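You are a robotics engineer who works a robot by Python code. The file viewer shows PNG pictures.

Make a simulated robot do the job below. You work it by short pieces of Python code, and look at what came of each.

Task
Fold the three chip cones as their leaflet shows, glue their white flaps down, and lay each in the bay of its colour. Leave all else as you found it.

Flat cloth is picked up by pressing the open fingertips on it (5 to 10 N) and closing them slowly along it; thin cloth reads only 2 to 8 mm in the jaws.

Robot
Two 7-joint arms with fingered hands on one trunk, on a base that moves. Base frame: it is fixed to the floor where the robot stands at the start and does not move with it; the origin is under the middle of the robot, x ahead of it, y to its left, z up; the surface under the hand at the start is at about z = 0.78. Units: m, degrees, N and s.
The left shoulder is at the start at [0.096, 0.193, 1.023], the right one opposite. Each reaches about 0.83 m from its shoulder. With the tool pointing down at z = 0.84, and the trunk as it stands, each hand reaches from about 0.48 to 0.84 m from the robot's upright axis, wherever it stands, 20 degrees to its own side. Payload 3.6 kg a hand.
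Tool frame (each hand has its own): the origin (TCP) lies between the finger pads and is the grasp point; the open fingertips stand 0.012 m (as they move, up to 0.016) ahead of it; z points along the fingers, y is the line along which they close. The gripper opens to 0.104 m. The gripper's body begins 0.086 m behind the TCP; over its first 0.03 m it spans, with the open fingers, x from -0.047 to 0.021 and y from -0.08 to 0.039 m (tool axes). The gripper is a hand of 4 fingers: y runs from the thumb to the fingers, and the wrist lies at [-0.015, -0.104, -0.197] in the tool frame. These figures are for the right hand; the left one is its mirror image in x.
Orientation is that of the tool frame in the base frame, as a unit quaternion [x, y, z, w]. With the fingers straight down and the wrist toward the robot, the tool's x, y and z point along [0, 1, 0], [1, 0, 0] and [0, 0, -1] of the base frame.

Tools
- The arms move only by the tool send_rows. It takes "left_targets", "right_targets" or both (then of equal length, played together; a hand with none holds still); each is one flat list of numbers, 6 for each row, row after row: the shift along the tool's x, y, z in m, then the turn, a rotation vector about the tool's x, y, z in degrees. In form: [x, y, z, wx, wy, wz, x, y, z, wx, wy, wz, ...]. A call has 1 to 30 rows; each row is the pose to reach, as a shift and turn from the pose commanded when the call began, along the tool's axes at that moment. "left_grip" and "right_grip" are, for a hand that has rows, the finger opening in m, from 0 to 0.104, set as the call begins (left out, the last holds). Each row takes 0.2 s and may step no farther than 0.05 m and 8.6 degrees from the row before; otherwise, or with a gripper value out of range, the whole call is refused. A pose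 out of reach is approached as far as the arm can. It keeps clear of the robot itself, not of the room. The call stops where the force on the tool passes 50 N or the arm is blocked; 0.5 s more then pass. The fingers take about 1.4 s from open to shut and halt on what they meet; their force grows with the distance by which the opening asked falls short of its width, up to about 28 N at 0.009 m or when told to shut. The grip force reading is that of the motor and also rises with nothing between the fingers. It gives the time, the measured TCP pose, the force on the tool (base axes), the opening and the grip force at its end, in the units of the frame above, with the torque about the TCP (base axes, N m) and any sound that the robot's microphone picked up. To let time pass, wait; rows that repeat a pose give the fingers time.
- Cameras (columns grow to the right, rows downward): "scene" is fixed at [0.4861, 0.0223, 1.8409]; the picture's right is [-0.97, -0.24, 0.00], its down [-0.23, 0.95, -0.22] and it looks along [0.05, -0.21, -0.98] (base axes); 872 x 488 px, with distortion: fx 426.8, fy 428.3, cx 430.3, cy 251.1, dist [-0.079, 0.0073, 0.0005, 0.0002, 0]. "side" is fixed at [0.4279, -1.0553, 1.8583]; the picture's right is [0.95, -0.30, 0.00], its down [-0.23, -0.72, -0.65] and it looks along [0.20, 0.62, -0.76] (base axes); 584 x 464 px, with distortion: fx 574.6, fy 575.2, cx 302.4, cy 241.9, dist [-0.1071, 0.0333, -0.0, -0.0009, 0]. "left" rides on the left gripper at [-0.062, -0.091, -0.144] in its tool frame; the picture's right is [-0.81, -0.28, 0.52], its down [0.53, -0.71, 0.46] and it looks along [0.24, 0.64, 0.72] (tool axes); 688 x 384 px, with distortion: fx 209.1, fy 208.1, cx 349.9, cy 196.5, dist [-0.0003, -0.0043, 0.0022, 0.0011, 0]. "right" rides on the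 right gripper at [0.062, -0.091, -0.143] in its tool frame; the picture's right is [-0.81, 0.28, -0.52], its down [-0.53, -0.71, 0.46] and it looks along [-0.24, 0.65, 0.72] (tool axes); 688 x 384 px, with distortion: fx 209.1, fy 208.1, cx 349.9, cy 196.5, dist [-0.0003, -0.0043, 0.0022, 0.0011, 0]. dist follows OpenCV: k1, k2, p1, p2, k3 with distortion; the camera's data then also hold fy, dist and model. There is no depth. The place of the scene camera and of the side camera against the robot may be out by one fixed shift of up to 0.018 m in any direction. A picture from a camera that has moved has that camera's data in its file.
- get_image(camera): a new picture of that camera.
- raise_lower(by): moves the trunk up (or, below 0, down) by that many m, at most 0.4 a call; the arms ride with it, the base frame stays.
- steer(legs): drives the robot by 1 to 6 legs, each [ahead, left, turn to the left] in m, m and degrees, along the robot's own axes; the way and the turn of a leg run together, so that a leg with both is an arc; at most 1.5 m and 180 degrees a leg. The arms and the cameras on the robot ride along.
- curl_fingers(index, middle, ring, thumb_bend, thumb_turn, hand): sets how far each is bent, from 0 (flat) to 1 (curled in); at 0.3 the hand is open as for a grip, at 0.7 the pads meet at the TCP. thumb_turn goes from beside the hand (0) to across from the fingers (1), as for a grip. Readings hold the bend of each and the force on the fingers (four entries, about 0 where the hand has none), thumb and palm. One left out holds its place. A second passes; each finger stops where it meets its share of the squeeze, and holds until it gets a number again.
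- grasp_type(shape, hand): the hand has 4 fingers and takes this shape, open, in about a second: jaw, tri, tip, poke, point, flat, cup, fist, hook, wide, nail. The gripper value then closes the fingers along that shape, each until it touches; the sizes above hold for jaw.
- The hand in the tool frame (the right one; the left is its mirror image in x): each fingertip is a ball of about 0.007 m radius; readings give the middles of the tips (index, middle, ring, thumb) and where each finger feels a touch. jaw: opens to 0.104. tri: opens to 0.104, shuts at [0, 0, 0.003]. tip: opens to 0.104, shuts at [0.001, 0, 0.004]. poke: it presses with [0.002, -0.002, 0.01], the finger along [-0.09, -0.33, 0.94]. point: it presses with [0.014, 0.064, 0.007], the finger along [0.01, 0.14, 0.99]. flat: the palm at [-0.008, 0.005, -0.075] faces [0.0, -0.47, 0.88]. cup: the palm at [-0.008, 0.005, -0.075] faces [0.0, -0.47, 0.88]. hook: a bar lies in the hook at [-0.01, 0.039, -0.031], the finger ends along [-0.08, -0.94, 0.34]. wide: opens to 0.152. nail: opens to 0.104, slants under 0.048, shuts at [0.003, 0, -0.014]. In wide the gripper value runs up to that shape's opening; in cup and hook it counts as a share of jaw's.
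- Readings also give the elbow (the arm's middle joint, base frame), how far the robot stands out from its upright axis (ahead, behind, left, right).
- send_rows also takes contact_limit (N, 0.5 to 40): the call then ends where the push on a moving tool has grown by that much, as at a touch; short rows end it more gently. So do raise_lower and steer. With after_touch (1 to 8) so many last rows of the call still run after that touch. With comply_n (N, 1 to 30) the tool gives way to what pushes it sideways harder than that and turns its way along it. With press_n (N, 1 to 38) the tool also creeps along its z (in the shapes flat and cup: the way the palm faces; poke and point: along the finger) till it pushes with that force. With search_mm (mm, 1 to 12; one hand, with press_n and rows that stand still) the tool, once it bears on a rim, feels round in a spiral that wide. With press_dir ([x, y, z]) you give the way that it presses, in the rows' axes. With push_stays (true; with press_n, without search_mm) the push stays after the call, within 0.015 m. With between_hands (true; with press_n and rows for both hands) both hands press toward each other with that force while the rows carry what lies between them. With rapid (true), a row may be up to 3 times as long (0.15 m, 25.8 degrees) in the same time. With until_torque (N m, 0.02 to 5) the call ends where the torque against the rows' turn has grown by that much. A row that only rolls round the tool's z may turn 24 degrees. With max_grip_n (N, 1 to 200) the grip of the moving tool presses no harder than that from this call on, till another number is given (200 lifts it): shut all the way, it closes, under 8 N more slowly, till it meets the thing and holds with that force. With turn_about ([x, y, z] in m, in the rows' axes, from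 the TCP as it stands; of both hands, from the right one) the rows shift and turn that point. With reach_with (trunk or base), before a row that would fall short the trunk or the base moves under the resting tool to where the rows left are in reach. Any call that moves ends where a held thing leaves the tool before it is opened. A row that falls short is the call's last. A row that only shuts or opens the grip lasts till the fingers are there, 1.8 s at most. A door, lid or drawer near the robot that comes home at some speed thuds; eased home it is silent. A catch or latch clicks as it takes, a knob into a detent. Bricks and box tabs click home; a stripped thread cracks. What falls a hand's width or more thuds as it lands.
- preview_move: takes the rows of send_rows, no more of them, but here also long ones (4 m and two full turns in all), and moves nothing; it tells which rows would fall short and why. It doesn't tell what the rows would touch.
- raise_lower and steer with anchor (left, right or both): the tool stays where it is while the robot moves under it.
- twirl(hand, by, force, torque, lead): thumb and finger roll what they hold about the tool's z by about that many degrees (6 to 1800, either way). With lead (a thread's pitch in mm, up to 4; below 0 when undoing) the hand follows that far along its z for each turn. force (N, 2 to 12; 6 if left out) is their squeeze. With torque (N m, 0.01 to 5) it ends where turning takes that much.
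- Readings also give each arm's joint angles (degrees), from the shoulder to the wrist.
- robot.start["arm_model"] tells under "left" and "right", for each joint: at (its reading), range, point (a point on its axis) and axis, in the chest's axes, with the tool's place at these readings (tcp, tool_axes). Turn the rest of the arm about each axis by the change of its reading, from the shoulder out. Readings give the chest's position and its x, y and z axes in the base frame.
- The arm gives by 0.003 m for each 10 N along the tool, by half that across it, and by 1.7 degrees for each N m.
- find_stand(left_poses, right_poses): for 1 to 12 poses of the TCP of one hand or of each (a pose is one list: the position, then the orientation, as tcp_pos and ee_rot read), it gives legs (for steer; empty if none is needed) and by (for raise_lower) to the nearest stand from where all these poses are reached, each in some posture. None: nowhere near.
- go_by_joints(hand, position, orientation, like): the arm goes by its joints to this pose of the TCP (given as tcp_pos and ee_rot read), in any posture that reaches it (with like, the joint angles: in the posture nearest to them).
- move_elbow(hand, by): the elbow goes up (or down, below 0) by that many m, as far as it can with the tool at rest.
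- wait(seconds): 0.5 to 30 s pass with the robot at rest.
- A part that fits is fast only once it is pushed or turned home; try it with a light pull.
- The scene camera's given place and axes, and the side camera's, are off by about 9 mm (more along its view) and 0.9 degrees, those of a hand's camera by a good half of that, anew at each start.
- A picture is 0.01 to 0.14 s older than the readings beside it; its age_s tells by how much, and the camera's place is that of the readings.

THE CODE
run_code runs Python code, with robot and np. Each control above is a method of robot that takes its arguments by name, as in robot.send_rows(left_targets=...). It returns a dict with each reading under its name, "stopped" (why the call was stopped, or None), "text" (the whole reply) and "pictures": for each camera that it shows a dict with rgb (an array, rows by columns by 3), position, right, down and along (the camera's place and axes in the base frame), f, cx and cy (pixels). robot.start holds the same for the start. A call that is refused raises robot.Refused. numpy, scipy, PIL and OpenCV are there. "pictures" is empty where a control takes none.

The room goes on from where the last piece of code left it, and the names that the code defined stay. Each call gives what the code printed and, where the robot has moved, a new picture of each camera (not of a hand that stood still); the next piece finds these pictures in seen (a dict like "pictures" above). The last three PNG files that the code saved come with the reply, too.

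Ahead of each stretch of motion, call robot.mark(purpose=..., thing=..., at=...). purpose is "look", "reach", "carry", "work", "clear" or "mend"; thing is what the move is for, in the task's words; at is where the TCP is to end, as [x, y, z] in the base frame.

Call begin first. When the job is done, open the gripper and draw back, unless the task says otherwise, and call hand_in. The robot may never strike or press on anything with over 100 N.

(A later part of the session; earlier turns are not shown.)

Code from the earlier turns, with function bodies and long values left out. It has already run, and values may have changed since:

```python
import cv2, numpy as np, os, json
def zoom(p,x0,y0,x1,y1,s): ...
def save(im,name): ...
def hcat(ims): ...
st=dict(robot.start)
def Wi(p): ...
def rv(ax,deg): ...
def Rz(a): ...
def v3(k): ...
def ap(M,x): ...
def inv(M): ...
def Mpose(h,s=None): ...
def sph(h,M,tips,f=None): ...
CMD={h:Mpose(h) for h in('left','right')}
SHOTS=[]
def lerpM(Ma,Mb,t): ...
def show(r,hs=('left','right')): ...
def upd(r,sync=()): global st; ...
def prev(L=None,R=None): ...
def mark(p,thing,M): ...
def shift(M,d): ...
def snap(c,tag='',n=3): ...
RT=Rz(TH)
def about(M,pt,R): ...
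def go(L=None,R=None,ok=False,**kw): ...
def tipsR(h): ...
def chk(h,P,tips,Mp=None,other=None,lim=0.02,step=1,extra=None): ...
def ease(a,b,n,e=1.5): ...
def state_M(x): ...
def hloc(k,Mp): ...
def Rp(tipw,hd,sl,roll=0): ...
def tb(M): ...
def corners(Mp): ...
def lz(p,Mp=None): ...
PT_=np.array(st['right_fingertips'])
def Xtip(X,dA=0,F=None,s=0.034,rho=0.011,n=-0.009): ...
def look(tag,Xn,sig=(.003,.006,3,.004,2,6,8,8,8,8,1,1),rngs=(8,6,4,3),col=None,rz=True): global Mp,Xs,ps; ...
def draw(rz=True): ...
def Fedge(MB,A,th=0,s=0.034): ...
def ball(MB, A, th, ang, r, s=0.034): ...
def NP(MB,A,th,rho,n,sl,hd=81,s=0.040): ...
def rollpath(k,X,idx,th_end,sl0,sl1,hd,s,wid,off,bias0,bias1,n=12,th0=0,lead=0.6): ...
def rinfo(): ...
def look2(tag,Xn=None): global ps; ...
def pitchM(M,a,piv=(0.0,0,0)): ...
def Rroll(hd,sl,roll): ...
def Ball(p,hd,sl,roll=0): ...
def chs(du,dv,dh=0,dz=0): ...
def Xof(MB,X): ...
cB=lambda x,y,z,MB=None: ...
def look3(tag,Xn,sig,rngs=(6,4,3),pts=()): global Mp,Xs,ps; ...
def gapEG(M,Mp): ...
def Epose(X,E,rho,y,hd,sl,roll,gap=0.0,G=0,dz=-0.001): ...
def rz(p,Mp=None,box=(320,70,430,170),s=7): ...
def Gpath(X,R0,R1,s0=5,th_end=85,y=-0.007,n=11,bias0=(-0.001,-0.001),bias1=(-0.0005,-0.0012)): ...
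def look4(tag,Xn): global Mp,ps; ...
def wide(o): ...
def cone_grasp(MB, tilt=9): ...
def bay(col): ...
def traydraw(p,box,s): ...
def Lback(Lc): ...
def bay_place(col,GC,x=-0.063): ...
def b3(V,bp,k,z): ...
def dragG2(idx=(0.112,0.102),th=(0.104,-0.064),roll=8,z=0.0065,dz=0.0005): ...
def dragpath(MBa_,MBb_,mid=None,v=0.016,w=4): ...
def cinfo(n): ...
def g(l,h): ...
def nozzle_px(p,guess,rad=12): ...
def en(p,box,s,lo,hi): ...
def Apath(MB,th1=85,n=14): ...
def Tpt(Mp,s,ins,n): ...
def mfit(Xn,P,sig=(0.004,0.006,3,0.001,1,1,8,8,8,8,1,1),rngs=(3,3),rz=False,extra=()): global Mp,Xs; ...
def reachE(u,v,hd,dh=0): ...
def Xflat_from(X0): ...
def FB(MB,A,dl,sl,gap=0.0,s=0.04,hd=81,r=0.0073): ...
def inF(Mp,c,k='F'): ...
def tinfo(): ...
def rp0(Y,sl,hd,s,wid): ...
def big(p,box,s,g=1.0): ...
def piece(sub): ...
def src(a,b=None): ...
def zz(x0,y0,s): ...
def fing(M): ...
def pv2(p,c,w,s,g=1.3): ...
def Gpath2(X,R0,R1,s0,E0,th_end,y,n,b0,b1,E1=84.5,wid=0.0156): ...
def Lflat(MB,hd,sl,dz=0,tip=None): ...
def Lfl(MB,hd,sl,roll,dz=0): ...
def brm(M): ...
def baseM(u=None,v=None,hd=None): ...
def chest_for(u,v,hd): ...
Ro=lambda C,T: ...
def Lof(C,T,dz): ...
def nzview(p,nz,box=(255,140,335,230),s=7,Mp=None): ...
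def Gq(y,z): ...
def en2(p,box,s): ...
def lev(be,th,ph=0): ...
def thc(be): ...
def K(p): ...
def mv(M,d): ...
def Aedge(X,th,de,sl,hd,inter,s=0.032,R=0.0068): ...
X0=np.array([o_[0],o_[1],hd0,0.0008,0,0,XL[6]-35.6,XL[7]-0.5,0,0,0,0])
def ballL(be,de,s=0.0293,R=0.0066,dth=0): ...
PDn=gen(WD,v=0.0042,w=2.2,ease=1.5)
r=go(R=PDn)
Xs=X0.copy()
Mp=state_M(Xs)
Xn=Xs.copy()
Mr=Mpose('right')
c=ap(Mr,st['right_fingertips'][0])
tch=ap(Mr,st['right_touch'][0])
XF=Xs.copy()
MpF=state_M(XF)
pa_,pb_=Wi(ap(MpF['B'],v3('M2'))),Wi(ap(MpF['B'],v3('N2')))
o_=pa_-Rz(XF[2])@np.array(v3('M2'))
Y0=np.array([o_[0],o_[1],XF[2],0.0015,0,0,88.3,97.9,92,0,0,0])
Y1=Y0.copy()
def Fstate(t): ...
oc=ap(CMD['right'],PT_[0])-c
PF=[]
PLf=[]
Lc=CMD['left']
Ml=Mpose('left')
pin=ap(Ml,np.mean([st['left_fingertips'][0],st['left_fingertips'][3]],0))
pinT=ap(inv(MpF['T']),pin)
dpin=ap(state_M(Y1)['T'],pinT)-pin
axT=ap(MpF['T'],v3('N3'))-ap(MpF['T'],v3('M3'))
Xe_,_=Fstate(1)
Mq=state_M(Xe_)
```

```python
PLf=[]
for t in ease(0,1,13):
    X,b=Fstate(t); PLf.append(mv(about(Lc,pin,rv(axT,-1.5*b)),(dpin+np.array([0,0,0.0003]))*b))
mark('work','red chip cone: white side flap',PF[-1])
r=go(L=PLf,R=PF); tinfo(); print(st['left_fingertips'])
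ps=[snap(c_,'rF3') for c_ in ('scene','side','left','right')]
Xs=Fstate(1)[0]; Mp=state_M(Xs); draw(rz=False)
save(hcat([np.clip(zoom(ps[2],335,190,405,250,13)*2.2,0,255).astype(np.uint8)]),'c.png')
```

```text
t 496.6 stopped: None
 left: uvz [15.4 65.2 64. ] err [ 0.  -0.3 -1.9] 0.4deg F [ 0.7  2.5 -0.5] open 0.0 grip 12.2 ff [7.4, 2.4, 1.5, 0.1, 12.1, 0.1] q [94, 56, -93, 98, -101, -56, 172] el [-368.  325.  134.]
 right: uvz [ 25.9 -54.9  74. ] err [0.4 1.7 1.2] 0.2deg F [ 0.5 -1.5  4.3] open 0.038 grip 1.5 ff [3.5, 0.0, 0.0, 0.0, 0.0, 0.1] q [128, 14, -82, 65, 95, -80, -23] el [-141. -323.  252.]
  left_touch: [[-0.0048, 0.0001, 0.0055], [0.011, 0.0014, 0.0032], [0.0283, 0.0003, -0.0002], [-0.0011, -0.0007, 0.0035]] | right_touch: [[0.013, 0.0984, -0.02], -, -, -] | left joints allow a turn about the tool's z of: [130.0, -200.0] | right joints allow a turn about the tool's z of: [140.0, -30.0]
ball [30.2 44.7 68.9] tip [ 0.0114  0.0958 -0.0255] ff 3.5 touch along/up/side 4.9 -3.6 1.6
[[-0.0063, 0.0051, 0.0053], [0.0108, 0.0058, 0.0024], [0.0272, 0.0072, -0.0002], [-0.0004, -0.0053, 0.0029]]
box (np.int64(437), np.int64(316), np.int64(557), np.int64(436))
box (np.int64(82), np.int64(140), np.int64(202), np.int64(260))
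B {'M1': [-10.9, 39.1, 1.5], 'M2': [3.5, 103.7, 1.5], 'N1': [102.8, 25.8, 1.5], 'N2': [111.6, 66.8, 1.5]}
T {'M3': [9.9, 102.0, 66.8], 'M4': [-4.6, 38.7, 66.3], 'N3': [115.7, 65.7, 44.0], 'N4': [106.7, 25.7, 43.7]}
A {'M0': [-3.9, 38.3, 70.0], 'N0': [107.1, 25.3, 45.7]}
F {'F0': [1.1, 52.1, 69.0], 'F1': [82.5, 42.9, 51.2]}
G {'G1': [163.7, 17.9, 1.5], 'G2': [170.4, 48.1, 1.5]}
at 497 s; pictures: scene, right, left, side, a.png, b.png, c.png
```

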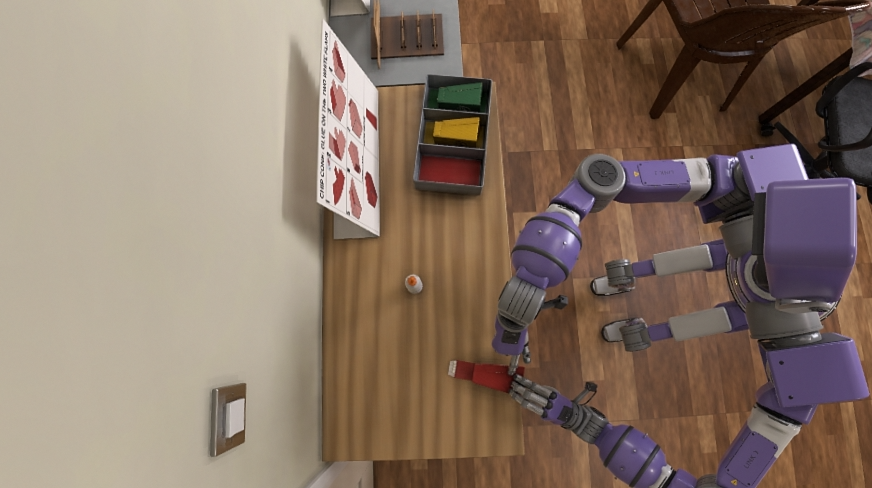

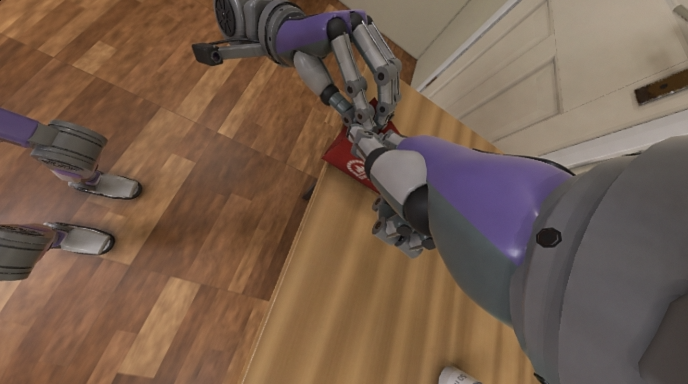

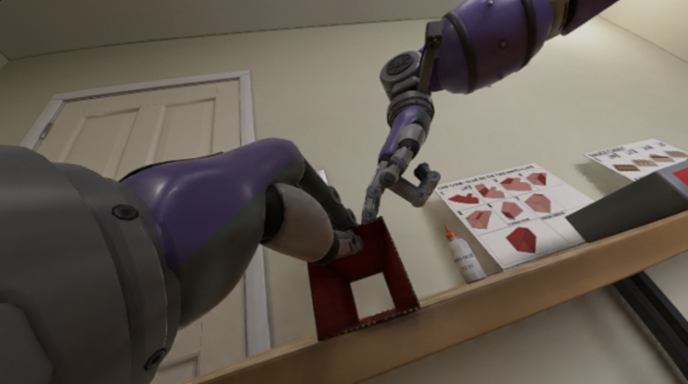

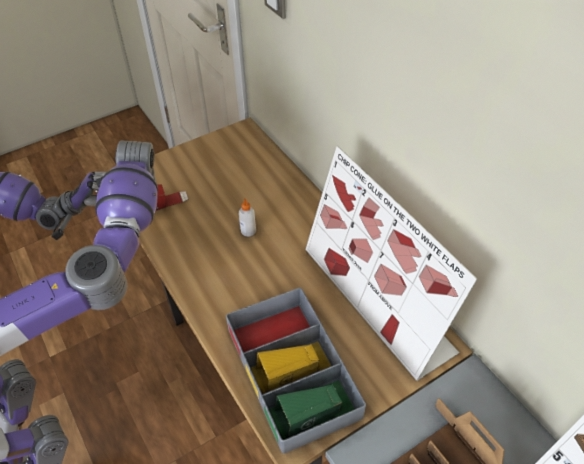

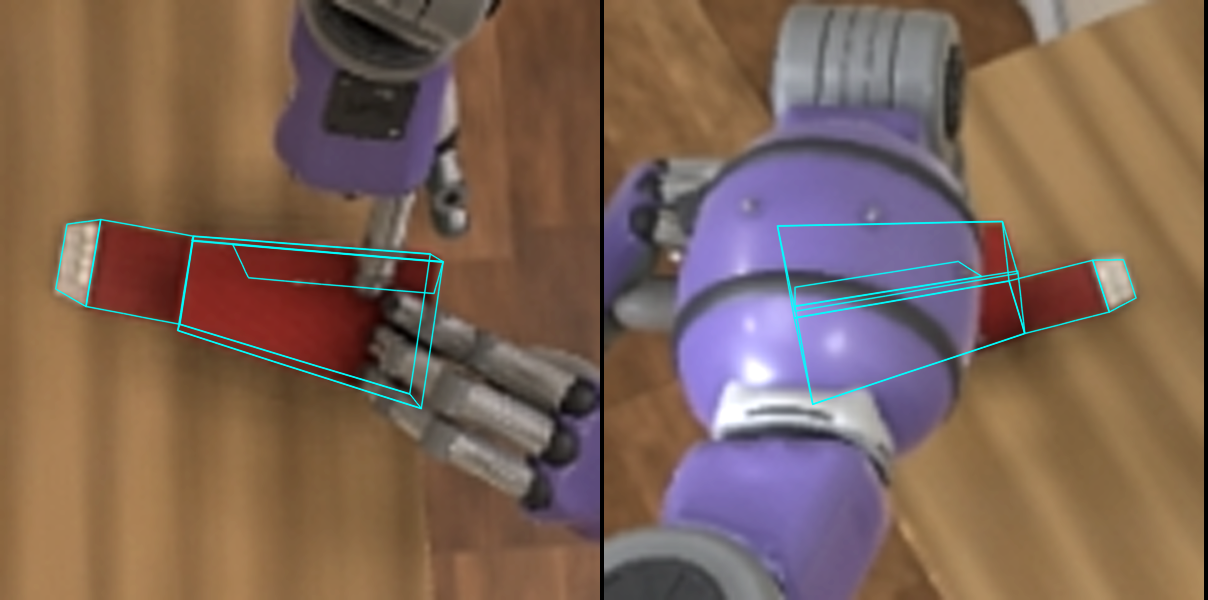

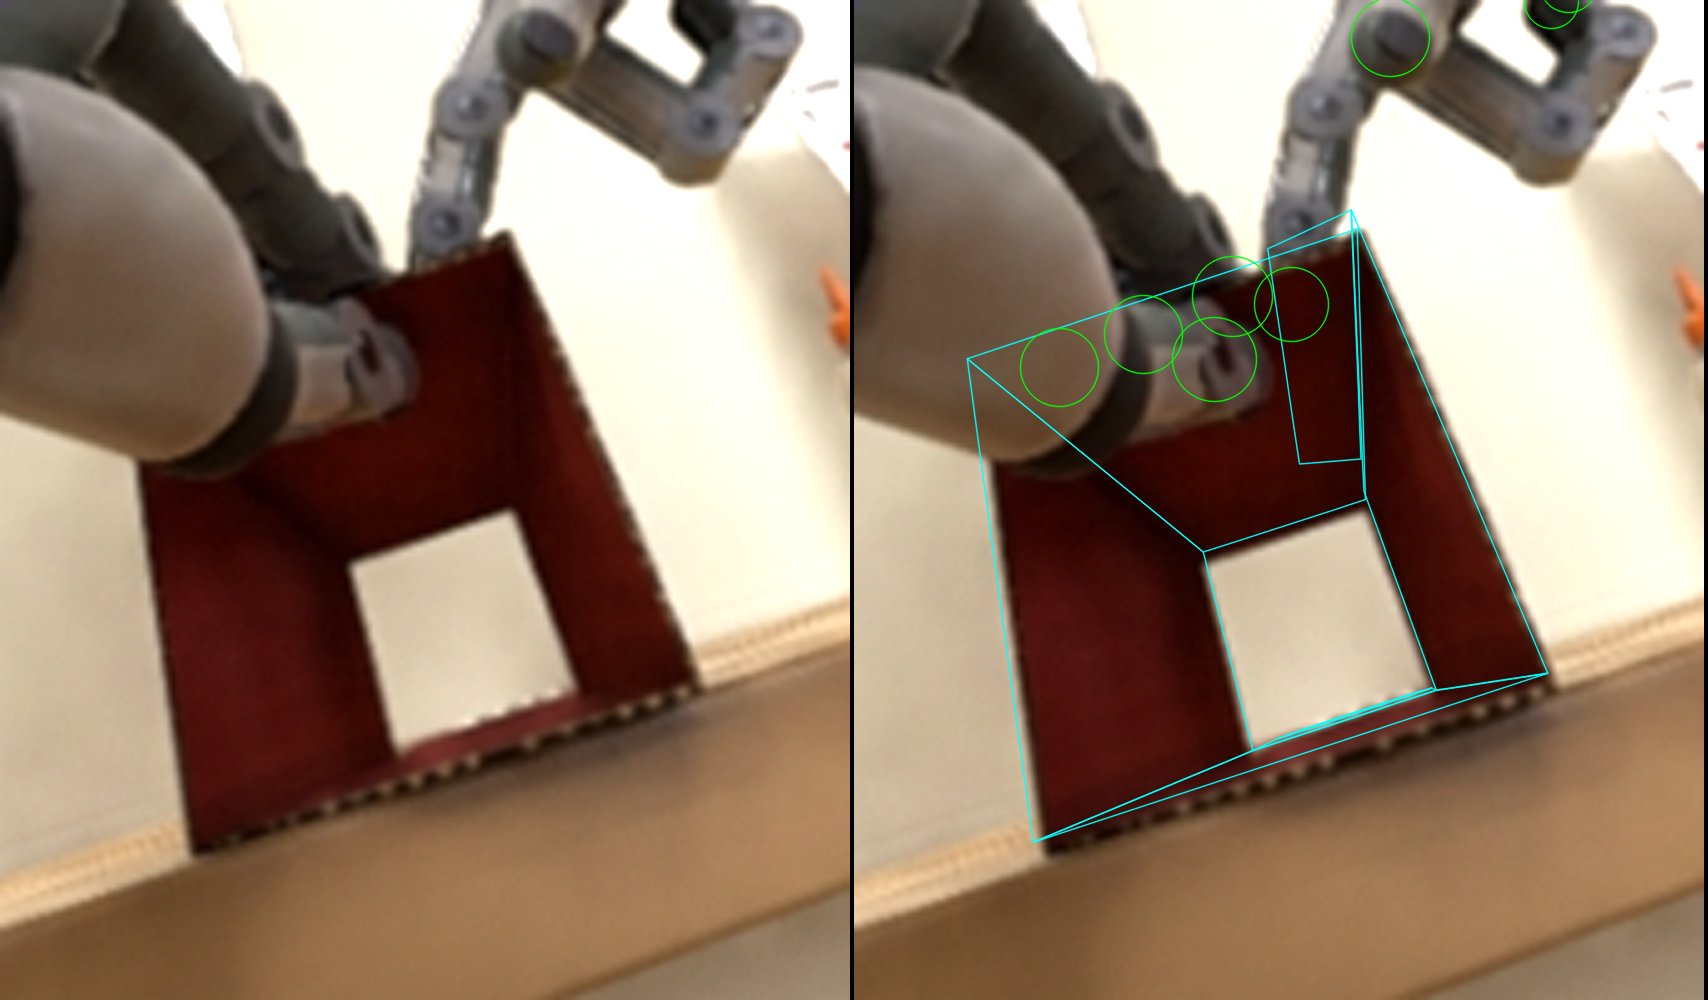

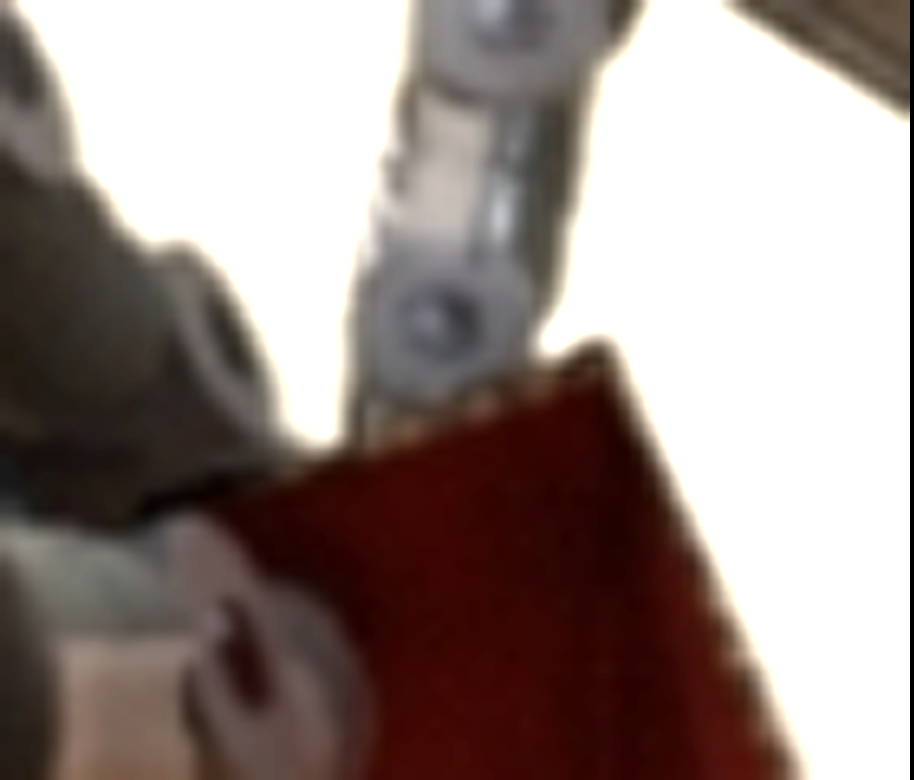

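```python
idx={p['tag']:i for i,p in enumerate(SHOTS) if p['cam']=='left'}
sz=lambda p,g: np.clip(zoom(p,345,195,405,245,10)*g,0,255).astype(np.uint8)
save(hcat([sz(SHOTS[idx['f2']],2.5),sz(SHOTS[idx['f4']],2.5),sz(ps[2],2.5)]),'c.png')
Xn=Xs.copy(); Xn[3]=0.0008
mfit(Xn,dict(M2=(192,856),M1=(699,690),N1=(579,692),N2=(398,755),N3=(350,565),N4=(514,510),M0=(511,231)),sig=(0.003,0.004,2,0.002,1,2,5,5,5,4,2,1),rngs=(3,2),rz=False)
Mr=Mpose('right'); c=ap(Mr,st['right_fingertips'][0]); print('ball in F',(inF(Mp,c)*1e3).round(1),'T edge in F',(inF(Mp,Tpt(Mp,0.04,0,0))*1e3).round(1))
```

```text
fit n 274 u,v,z mm [-2.4 70.3 -0.6] hd,pitch,roll [-11.7  -0.4   0. ] {'C': 90.3, 'T': 89.5, 'A': 89.4, 'F': 91.0, 'E': 0.5, 'G': 0.0}
box (np.int64(436), np.int64(316), np.int64(556), np.int64(436))
box (np.int64(83), np.int64(140), np.int64(203), np.int64(260))
B {'M1': [-8.7, 38.0, -0.6], 'M2': [4.8, 102.8, -0.6], 'N1': [105.2, 26.2, 0.1], 'N2': [113.5, 67.3, 0.1]}
T {'M3': [10.6, 100.5, 64.8], 'M4': [-3.0, 37.0, 63.6], 'N3': [117.1, 65.8, 42.7], 'N4': [108.7, 25.7, 41.9]}
A {'M0': [-2.2, 36.7, 67.9], 'N0': [109.2, 25.4, 44.3]}
F {'F0': [2.6, 50.5, 67.1], 'F1': [84.3, 42.6, 49.8]}
G {'G1': [166.2, 19.1, 1.0], 'G2': [172.4, 49.4, 1.0]}
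ball in F [30.5 11.2 -7.6] T edge in F [40.1  0.3  3.7]
at 497 s; pictures: c.png, a.png, b.png
```

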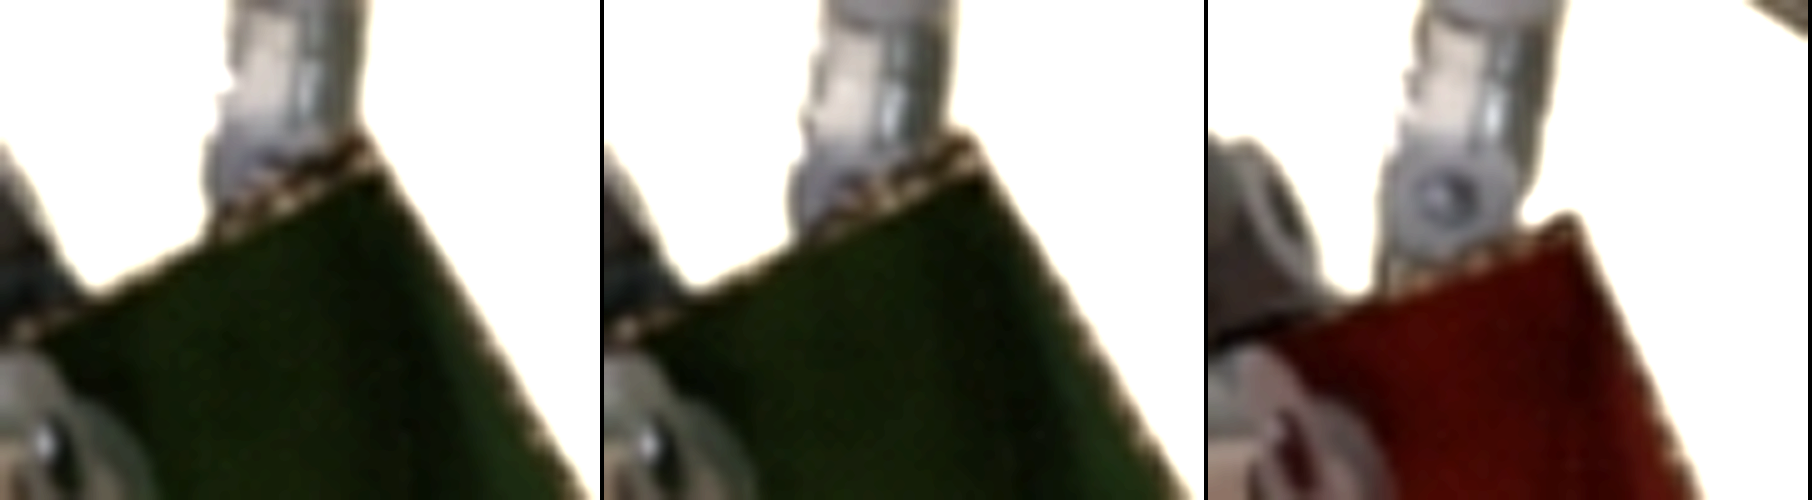

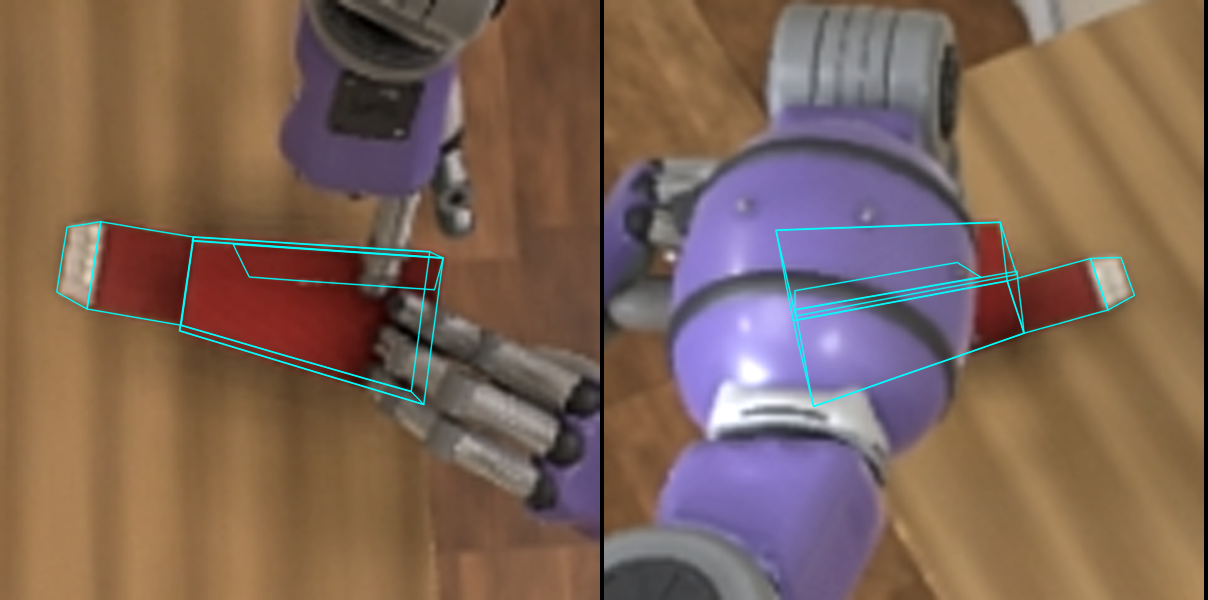

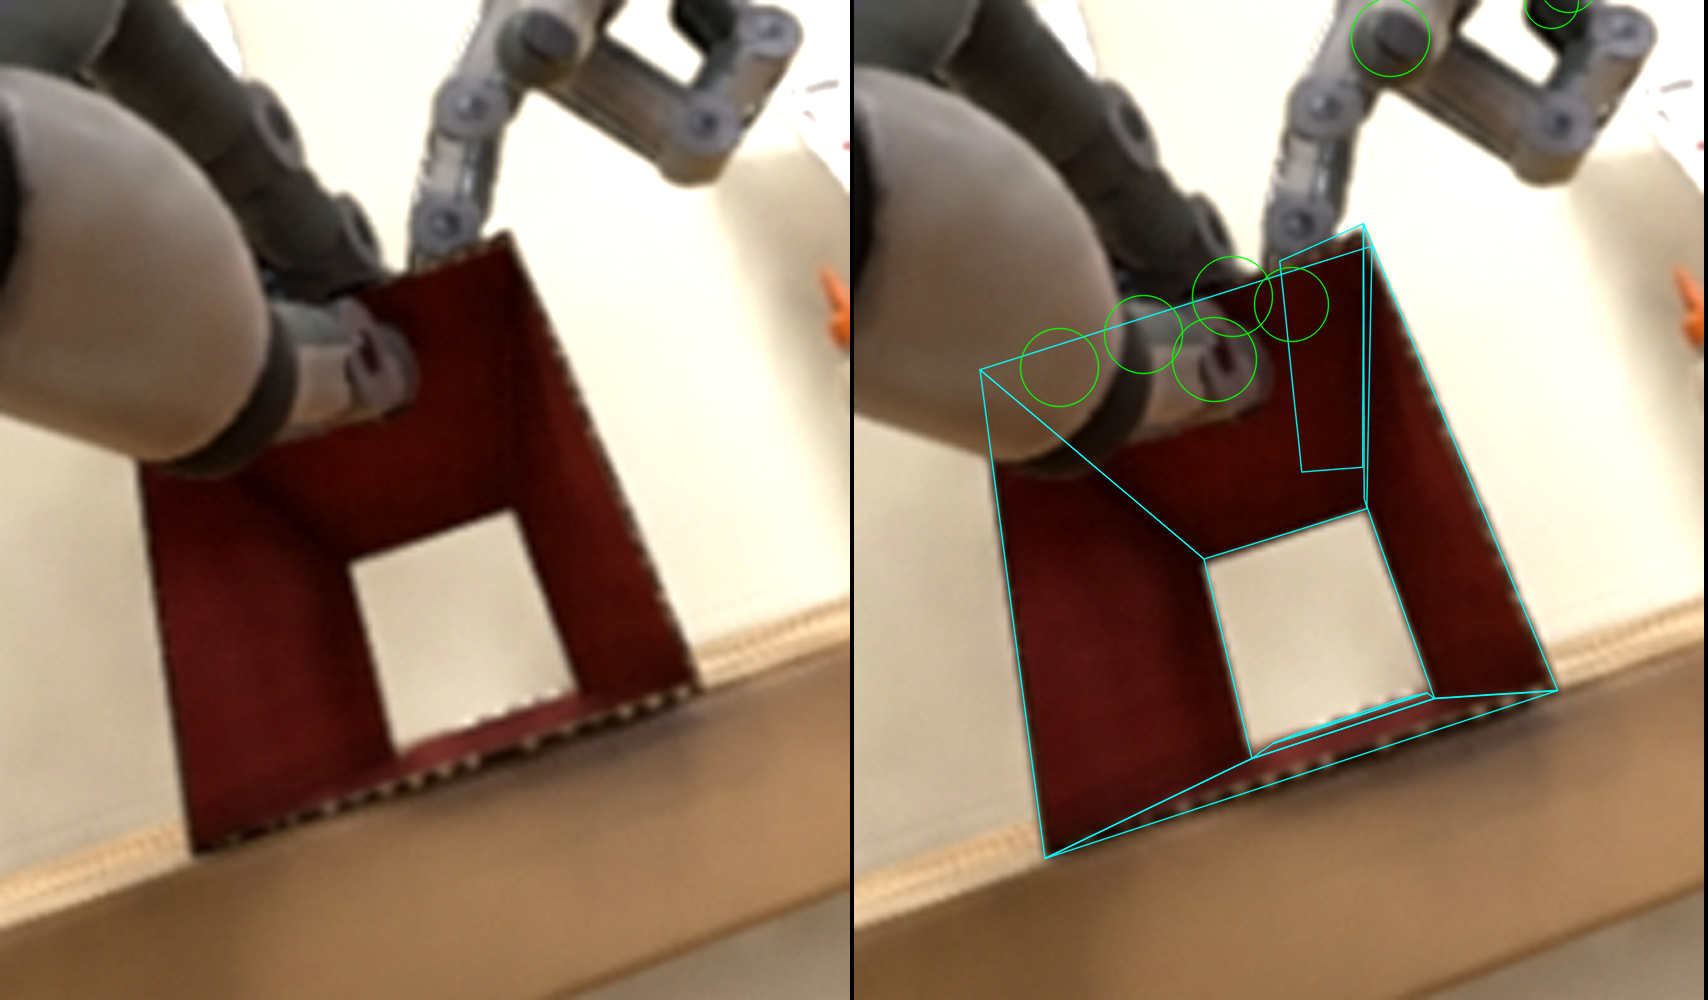

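```python
Pp=shift(CMD['right'],[0,0.0002,-0.0009]); Lp=shift(CMD['left'],[0,0,0.0012])
mark('work','red chip cone: press white side flap',Pp)
r=go(L=[lerpM(CMD['left'],Lp,0.6),Lp],R=[lerpM(CMD['right'],Pp,0.6),Pp]); tinfo()
pl=snap('left','rF4'); save(hcat([sz(ps[2],2.5),sz(pl,2.5)]),'c.png')
```

```text
t 497.5 stopped: None
 left: uvz [14.4 64.1 64.5] err [-1.  -1.4 -2.6] 0.3deg F [-0.6  1.4 -2.5] open 0.0 grip 12.2 ff [9.5, 1.8, 1.0, 0.0, 14.6, 0.0] q [94, 56, -93, 98, -101, -55, 172] el [-370.  327.  133.]
 right: uvz [ 25.8 -54.7  74. ] err [0.3 1.6 2.1] 0.3deg F [-0.3 -1.3  2.7] open 0.038 grip 1.5 ff [3.0, 0.0, 0.1, 0.1, 0.1, 0.0] q [128, 14, -82, 65, 95, -80, -23] el [-141. -323.  252.]
  left_touch: [[-0.0044, -0.0003, 0.0038], [0.0111, 0.0004, 0.0022], [0.0278, 0.0006, -0.001], [-0.0011, -0.0016, 0.0031]] | right_touch: [[0.0132, 0.0976, -0.0204], -, -, -] | left joints allow a turn about the tool's z of: [130.0, -200.0] | right joints allow a turn about the tool's z of: [140.0, -30.0]
ball [30.2 44.8 69.1] tip [ 0.0114  0.0958 -0.0255] ff 3.0 touch along/up/side 4.0 -3.6 1.8
at 497 s; pictures: scene, side, c.png
```

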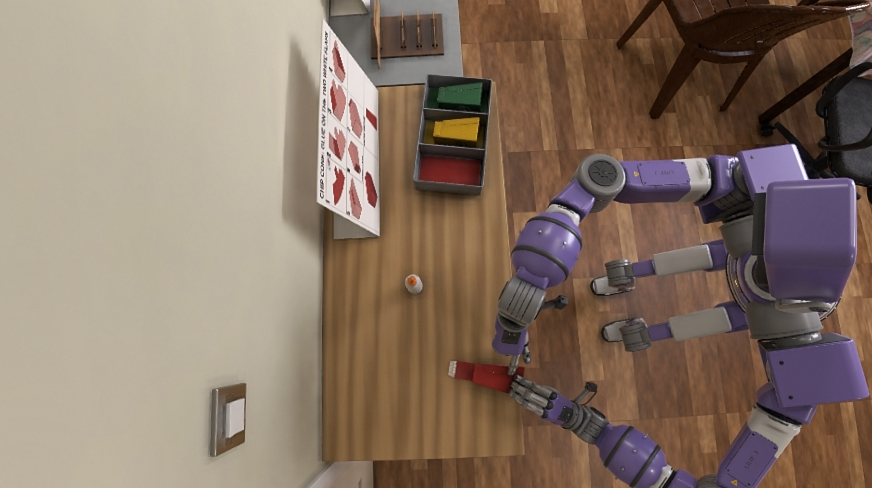

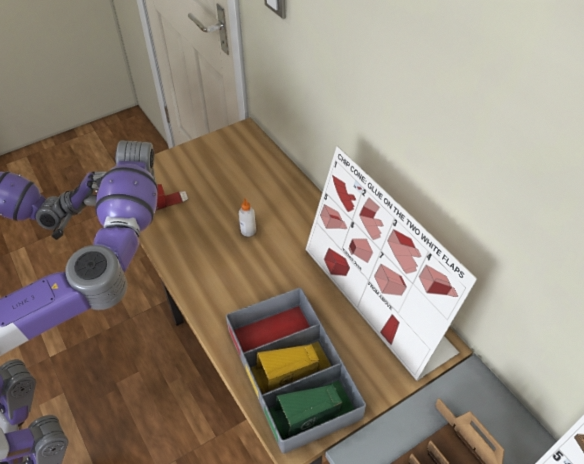

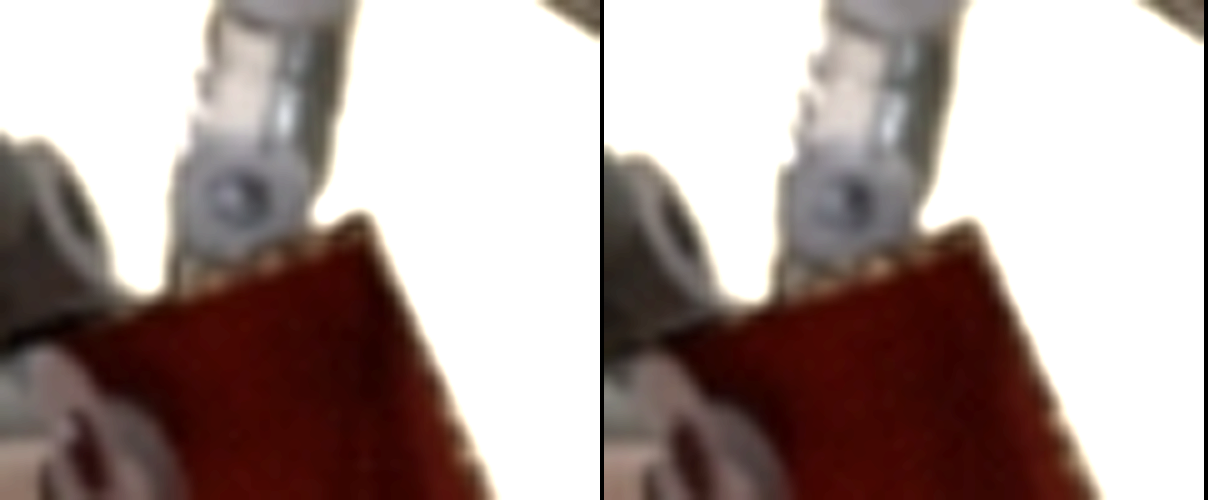

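```python
Pp=shift(CMD['right'],[0,0,-0.0014])
r=go(R=[Pp]); tinfo(); print(st['left_finger forces'])
r=upd(robot.wait(seconds=7.5)); tinfo(); show(r,('left',))
pl=snap('left','rF5')
P0=CMD['right']; Pu=shift(P0,[0.002,-0.003,0.011])
mark('clear','red chip cone: white side flap',Pu)
r=go(R=[lerpM(P0,Pu,t) for t in ease(0,1,3)]); tinfo(); show(r,('left',))
ps=[snap(c_,'rF6') for c_ in ('scene','side','left','right')]
save(hcat([sz(pl,2.5),sz(ps[2],2.5)]),'c.png'); draw(rz=False)
```

```text
t 498.1 stopped: None
 right: uvz [ 26.2 -56.   72. ] err [0.7 0.3 1.5] 0.5deg F [ 0.  -2.2  3.7] open 0.0386 grip 2.2 ff [4.6, 0.1, 0.0, 0.0, 0.1, 0.1] q [128, 14, -82, 65, 95, -80, -23] el [-139. -325.  252.]
  left_touch: [[-0.0053, -0.0017, 0.0039], [0.011, -0.0008, 0.0037], [0.0279, 0.0008, -0.0011], [-0.0011, -0.002, 0.0044]] | right_touch: [[0.0125, 0.0981, -0.021], -, -, -] | right joints allow a turn about the tool's z of: [140.0, -30.0]
ball [30.7 43.6 67.5] tip [ 0.0114  0.0958 -0.0255] ff 4.6 touch along/up/side 4.1 -2.9 1.1
[8.0, 1.9, 0.9, 0.0, 14.1, 0.1]
ball [31.  44.7 67.5] tip [ 0.011   0.0971 -0.0259] ff 4.6 touch along/up/side 3.4 -4.2 1.8
t 505.6 stopped: None
 left: uvz [14.6 64.8 64.8] err [-0.7 -0.8 -2.3] 0.3deg F [ 0.3  0.6 -2.6] open 0.0 grip 12.3 ff [6.5, 2.7, 1.5, 0.1, 14.2, 0.1] q [94, 56, -93, 98, -101, -55, 172] el [-368.  325.  136.]
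  left_mean force: [-0.35, 1.86, -3.48] | left_touch: [[-0.0063, 0.0002, 0.0039], [0.0113, 0.0004, 0.0028], [0.0278, 0.001, 0.0002], [-0.0016, -0.0022, 0.0041]] | right_mean force: [0.34, -1.95, 4.67] | right_touch: [[0.0128, 0.0981, -0.0206], -, -, -]
t 506.5 stopped: None
 right: uvz [ 28.2 -58.8  81.5] err [ 0.7  0.5 -0. ] 0.2deg F [ 1.1 -0.6 -0.5] open 0.0382 grip 0.0 ff [0.0, 0.0, 0.1, 0.0, 0.0, 0.0] q [129, 14, -82, 64, 96, -82, -23] el [-139. -322.  260.]
  left_touch: [[-0.0049, 0.0006, 0.0057], [0.01, 0.0017, 0.0029], [0.0273, 0.0014, 0.0001], [-0.0002, 0.0001, 0.0028]] | right joints allow a turn about the tool's z of: [140.0, -30.0]
ball [31.2 41.  75.6] tip [ 0.0124  0.096  -0.0251] ff 0.0 no touch reading
t 506.5 stopped: None
 left: uvz [16.4 64.3 66.9] err [ 1.  -1.2 -0.2] 0.3deg F [ 0.6 -1.   0.2] open 0.0 grip 11.5 ff [8.5, 3.5, 0.8, 0.0, 12.7, 0.1] q [94, 56, -93, 98, -100, -55, 172] el [-369.  328.  134.]
  left_touch: [[-0.0049, 0.0006, 0.0057], [0.01, 0.0017, 0.0029], [0.0273, 0.0014, 0.0001], [-0.0002, 0.0001, 0.0028]] | right joints allow a turn about the tool's z of: [140.0, -30.0]
box (np.int64(436), np.int64(316), np.int64(556), np.int64(436))
box (np.int64(83), np.int64(140), np.int64(203), np.int64(260))
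B {'M1': [-8.7, 38.0, -0.6], 'M2': [4.8, 102.8, -0.6], 'N1': [105.2, 26.2, 0.1], 'N2': [113.5, 67.3, 0.1]}
T {'M3': [10.6, 100.5, 64.8], 'M4': [-3.0, 37.0, 63.6], 'N3': [117.1, 65.8, 42.7], 'N4': [108.7, 25.7, 41.9]}
A {'M0': [-2.2, 36.7, 67.9], 'N0': [109.2, 25.4, 44.3]}
F {'F0': [2.6, 50.5, 67.1], 'F1': [84.3, 42.6, 49.8]}
G {'G1': [166.2, 19.1, 1.0], 'G2': [172.4, 49.4, 1.0]}
at 507 s; pictures: scene, right, side, c.png, a.png, b.png
```

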